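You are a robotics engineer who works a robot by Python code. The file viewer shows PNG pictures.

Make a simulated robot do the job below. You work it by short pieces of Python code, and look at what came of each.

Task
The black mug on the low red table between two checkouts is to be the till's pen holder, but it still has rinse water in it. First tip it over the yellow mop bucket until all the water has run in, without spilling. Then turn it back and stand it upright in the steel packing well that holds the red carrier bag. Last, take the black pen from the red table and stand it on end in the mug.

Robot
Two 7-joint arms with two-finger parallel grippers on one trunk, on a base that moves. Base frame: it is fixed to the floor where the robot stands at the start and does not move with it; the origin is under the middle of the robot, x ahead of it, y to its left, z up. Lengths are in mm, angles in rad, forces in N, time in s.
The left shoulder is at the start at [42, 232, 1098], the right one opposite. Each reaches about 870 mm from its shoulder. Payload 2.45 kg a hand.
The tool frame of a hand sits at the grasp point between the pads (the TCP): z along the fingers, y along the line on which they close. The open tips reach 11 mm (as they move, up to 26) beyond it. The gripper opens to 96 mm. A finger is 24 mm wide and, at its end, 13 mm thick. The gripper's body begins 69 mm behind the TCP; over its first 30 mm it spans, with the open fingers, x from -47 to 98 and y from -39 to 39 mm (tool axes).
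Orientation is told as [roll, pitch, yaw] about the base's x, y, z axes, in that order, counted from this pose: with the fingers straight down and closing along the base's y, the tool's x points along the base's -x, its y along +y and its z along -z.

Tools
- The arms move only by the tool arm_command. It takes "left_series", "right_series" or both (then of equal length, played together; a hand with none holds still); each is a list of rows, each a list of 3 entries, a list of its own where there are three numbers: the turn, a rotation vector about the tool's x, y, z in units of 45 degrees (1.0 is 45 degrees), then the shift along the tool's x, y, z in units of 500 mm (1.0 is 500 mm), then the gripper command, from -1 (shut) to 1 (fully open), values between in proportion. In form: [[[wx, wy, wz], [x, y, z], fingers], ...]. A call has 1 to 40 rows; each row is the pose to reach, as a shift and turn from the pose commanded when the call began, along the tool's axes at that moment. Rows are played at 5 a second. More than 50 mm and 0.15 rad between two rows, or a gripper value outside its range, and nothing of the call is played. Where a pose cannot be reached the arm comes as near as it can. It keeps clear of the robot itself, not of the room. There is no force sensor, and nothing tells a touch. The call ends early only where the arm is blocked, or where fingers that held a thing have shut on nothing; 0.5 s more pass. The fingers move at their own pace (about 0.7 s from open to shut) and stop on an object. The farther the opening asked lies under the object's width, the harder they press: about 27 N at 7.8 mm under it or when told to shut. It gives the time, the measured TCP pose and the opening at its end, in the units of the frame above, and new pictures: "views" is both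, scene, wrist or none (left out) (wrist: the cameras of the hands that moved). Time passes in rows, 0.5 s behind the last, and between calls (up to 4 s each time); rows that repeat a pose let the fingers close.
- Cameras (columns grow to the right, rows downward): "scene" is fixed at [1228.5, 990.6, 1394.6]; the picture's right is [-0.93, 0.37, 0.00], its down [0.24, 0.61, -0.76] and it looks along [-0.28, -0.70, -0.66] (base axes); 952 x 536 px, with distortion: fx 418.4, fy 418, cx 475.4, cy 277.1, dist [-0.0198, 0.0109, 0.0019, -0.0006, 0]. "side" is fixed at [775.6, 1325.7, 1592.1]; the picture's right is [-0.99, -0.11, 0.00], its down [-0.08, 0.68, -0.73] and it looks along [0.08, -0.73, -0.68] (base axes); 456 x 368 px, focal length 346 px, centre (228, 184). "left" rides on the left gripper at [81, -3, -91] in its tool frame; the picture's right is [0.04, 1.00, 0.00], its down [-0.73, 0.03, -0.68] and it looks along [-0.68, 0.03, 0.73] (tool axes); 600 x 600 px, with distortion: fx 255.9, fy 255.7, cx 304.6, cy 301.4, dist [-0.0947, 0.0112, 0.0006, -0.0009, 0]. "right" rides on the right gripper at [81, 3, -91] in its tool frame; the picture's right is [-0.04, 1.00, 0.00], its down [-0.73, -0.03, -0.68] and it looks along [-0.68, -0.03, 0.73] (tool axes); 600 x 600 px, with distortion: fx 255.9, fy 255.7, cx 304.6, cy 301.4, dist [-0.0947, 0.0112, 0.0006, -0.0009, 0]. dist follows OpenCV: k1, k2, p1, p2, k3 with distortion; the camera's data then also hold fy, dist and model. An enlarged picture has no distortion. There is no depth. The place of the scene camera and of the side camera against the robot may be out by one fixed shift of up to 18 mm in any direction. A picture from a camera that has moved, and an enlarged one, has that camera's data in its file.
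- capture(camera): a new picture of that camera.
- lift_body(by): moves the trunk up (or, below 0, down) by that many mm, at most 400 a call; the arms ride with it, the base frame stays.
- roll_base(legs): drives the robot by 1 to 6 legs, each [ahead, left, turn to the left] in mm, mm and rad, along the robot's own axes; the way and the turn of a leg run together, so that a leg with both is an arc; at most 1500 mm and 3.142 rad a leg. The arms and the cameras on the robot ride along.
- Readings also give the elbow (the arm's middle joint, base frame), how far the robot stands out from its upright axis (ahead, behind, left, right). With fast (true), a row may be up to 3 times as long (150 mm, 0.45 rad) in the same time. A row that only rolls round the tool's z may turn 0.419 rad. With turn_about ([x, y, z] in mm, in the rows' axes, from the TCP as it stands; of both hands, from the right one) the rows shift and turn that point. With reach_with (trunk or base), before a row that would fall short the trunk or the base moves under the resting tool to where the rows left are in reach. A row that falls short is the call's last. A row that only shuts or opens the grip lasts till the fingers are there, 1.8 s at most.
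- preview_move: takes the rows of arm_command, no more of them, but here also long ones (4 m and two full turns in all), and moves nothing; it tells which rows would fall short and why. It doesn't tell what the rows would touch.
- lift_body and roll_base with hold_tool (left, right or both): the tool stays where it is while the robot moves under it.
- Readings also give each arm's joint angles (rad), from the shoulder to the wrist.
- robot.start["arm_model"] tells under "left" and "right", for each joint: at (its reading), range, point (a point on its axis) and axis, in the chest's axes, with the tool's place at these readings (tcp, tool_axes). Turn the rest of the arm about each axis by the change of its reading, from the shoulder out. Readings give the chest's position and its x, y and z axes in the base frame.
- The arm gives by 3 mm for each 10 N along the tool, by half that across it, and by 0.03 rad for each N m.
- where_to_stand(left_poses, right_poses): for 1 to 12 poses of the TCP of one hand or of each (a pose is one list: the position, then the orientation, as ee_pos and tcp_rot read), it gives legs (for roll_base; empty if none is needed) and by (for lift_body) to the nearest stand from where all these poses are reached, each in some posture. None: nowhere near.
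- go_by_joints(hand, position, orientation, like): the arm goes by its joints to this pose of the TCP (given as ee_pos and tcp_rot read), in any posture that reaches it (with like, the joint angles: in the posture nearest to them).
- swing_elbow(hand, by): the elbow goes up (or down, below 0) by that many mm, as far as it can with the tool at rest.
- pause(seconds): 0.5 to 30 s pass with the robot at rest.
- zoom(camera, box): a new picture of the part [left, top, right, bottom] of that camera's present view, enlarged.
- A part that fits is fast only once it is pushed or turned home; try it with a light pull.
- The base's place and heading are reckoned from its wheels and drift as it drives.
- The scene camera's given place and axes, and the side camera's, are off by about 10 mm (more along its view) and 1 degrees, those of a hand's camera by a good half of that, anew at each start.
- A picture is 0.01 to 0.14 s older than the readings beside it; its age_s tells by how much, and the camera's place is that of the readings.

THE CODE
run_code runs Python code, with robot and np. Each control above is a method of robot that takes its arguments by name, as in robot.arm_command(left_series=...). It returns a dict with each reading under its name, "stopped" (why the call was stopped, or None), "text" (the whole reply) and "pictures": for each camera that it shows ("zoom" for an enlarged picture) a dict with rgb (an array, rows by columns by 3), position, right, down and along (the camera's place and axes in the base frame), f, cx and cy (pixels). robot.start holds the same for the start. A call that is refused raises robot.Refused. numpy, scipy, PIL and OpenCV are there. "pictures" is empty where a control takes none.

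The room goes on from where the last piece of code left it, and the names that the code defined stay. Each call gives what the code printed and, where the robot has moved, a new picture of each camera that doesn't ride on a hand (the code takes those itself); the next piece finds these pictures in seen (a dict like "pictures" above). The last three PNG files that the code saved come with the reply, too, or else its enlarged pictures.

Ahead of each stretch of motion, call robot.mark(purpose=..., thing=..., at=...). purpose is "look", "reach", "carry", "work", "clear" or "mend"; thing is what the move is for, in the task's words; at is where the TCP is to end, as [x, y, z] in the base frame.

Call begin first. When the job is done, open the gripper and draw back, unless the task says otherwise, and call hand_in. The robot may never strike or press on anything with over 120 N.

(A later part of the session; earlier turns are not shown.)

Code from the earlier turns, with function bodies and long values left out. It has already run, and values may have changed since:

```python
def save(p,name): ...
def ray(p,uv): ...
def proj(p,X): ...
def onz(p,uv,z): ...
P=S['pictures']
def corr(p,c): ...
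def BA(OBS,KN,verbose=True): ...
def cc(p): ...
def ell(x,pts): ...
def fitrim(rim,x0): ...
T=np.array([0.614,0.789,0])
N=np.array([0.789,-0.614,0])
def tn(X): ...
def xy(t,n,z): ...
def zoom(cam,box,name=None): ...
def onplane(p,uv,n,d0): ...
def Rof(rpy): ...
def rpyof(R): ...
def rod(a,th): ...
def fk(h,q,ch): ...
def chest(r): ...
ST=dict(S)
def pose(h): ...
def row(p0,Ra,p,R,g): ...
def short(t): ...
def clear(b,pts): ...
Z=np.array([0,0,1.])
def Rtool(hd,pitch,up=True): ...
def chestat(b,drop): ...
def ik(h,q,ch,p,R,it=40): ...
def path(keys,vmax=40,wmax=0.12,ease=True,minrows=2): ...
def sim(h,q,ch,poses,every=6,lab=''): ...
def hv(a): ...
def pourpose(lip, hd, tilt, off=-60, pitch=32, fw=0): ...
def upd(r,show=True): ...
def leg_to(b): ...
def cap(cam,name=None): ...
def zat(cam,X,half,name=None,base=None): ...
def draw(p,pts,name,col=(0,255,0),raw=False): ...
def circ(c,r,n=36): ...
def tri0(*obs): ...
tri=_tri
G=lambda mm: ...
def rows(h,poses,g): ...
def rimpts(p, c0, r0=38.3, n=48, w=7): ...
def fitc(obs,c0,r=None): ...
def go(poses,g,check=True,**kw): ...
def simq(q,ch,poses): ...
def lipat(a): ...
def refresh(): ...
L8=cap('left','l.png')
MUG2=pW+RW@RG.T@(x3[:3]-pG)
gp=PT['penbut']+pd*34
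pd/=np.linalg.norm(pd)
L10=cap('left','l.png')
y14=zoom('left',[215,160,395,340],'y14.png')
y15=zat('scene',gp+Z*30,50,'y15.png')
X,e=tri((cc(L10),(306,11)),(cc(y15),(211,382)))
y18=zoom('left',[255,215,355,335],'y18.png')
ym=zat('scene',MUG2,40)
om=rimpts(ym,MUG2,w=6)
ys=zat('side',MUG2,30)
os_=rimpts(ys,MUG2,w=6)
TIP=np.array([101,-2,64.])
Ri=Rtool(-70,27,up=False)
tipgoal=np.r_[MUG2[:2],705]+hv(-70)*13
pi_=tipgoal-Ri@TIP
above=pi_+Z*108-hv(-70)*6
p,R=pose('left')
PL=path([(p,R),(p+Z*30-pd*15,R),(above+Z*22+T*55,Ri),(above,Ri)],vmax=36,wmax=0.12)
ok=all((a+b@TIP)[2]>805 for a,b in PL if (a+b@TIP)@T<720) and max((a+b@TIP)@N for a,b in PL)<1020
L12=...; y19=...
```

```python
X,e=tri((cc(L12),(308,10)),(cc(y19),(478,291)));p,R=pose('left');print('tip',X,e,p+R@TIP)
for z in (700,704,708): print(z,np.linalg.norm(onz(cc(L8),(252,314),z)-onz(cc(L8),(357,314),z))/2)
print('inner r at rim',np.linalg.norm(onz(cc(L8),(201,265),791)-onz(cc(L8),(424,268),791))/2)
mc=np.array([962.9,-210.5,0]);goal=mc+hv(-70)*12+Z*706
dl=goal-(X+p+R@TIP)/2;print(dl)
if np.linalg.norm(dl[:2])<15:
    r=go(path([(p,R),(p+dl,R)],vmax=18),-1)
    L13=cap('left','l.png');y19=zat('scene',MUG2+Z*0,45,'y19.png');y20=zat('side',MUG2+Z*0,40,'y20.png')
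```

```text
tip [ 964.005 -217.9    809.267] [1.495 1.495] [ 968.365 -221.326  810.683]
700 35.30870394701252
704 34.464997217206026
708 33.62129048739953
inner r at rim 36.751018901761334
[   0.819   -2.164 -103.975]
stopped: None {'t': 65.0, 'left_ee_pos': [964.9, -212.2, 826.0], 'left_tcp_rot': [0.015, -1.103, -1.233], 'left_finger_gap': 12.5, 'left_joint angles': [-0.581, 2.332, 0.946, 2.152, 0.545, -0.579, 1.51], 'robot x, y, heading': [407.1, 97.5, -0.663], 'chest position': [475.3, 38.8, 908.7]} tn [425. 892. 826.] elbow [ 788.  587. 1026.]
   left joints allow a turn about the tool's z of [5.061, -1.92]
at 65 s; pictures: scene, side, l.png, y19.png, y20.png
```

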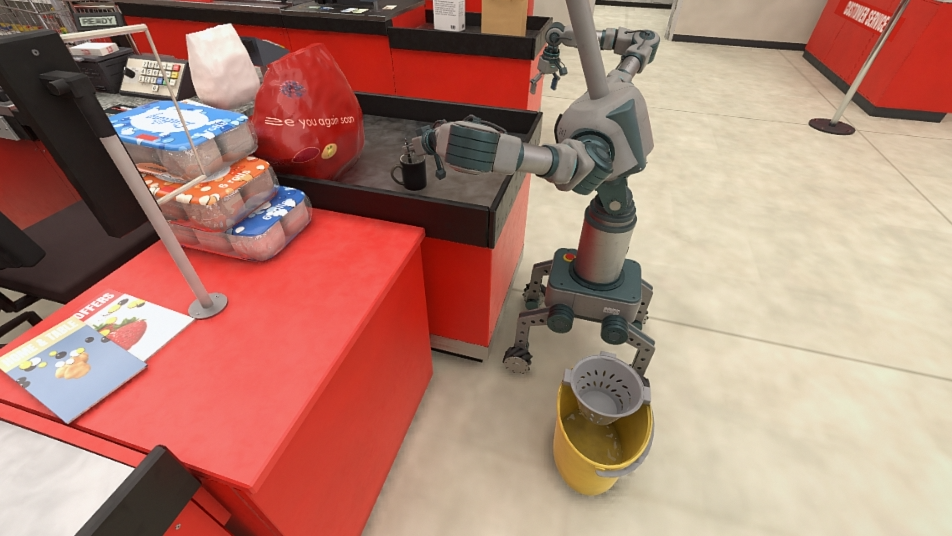

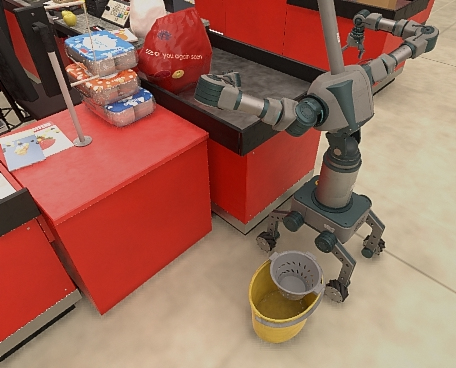

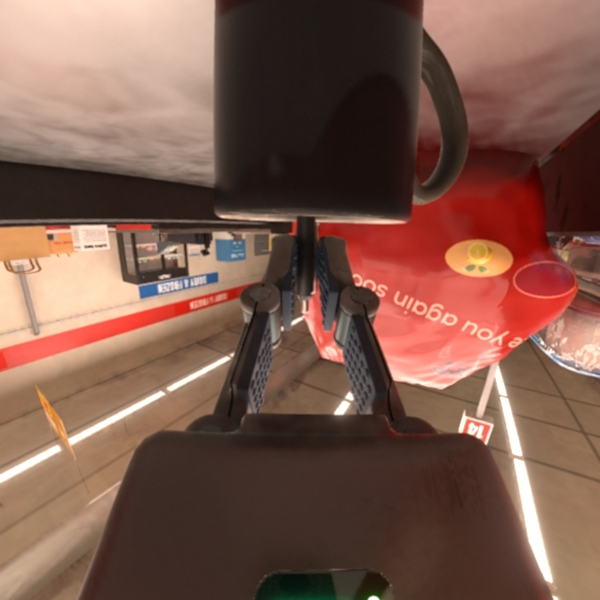

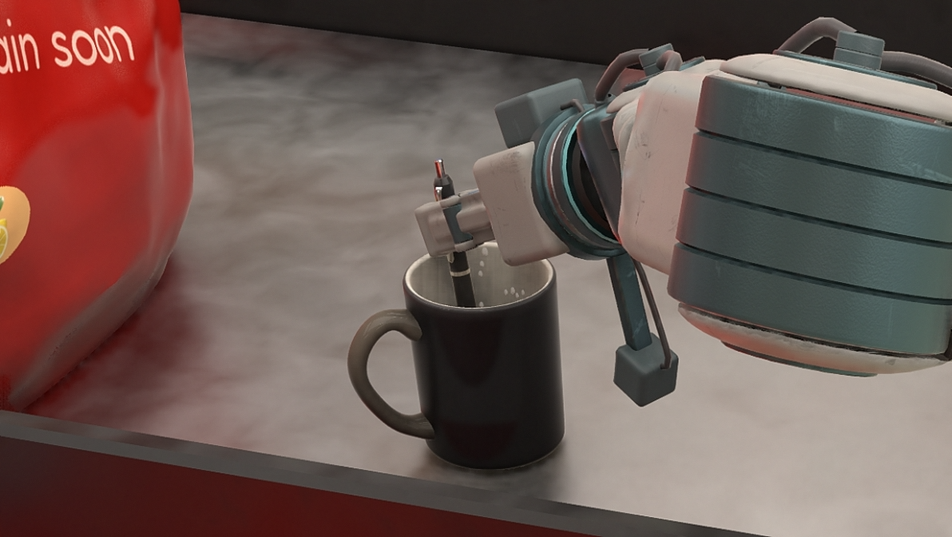

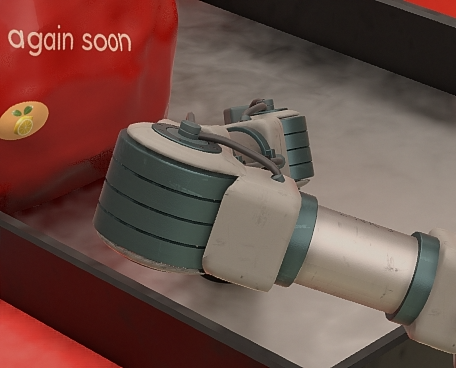

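```python
p,R=pose('left');end=p-R[:,2]*100+Z*110+T*60
PL=path([(p,R),(p-R[:,2]*40+Z*10,R),(end,R)],vmax=35)
robot.mark(purpose='clear',thing='black pen in the mug',at=list(map(float,end)))
r=go([(p,R)]+PL,[G(45)]+[1]*len(PL))
y19=zat('scene',MUG2,60,'y19.png');y20=zat('side',MUG2,40,'y20.png');y21=zoom('scene',[480,310,740,530],'y21.png')
```

```text
stopped: None {'t': 67.7, 'left_ee_pos': [972.6, -81.5, 980.1], 'left_tcp_rot': [0.017, -1.099, -1.235], 'left_finger_gap': 96.1, 'left_joint angles': [0.22, 2.077, 0.576, 2.225, 1.623, -0.499, 0.611], 'robot x, y, heading': [407.0, 97.5, -0.663], 'chest position': [475.7, 39.7, 907.6]} tn [533. 817. 980.] elbow [ 850.  425. 1076.]
   left joints allow a turn about the tool's z of [3.491, -3.316]
at 68 s; pictures: scene, side, y19.png, y20.png, y21.png
```

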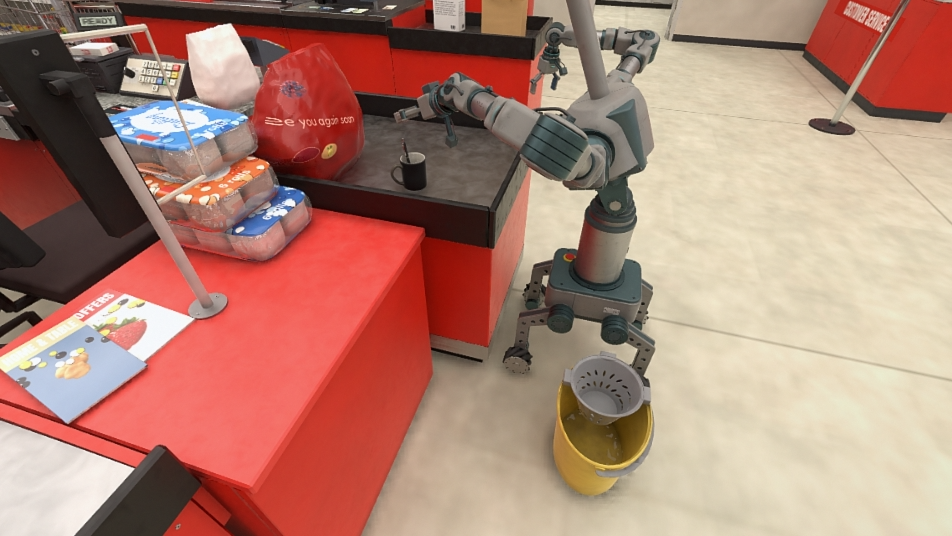

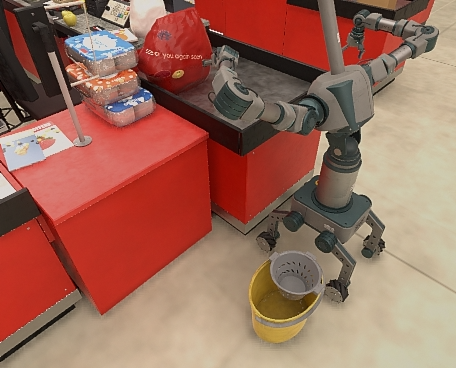

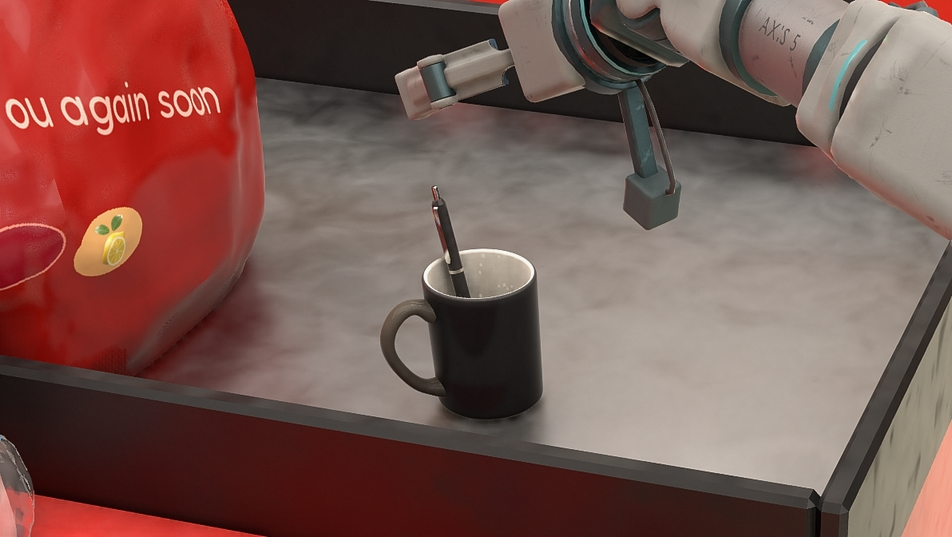

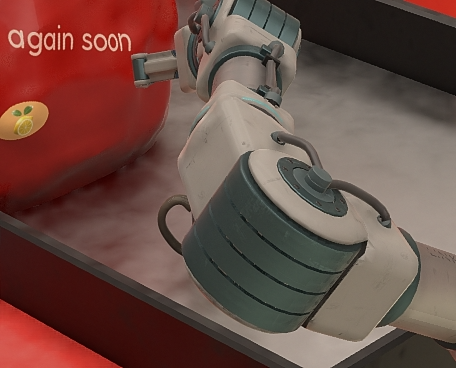

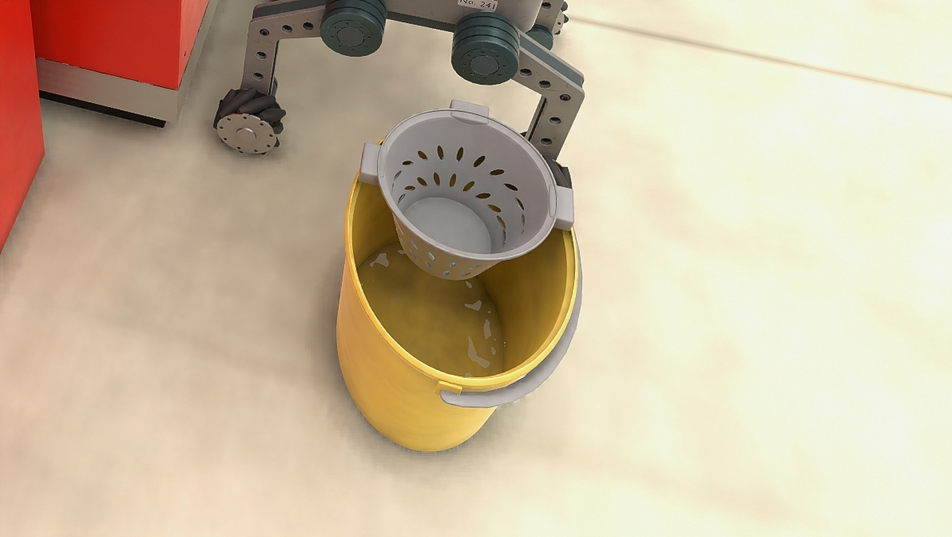

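Request:
hand_in()

```text
Handed in.
```

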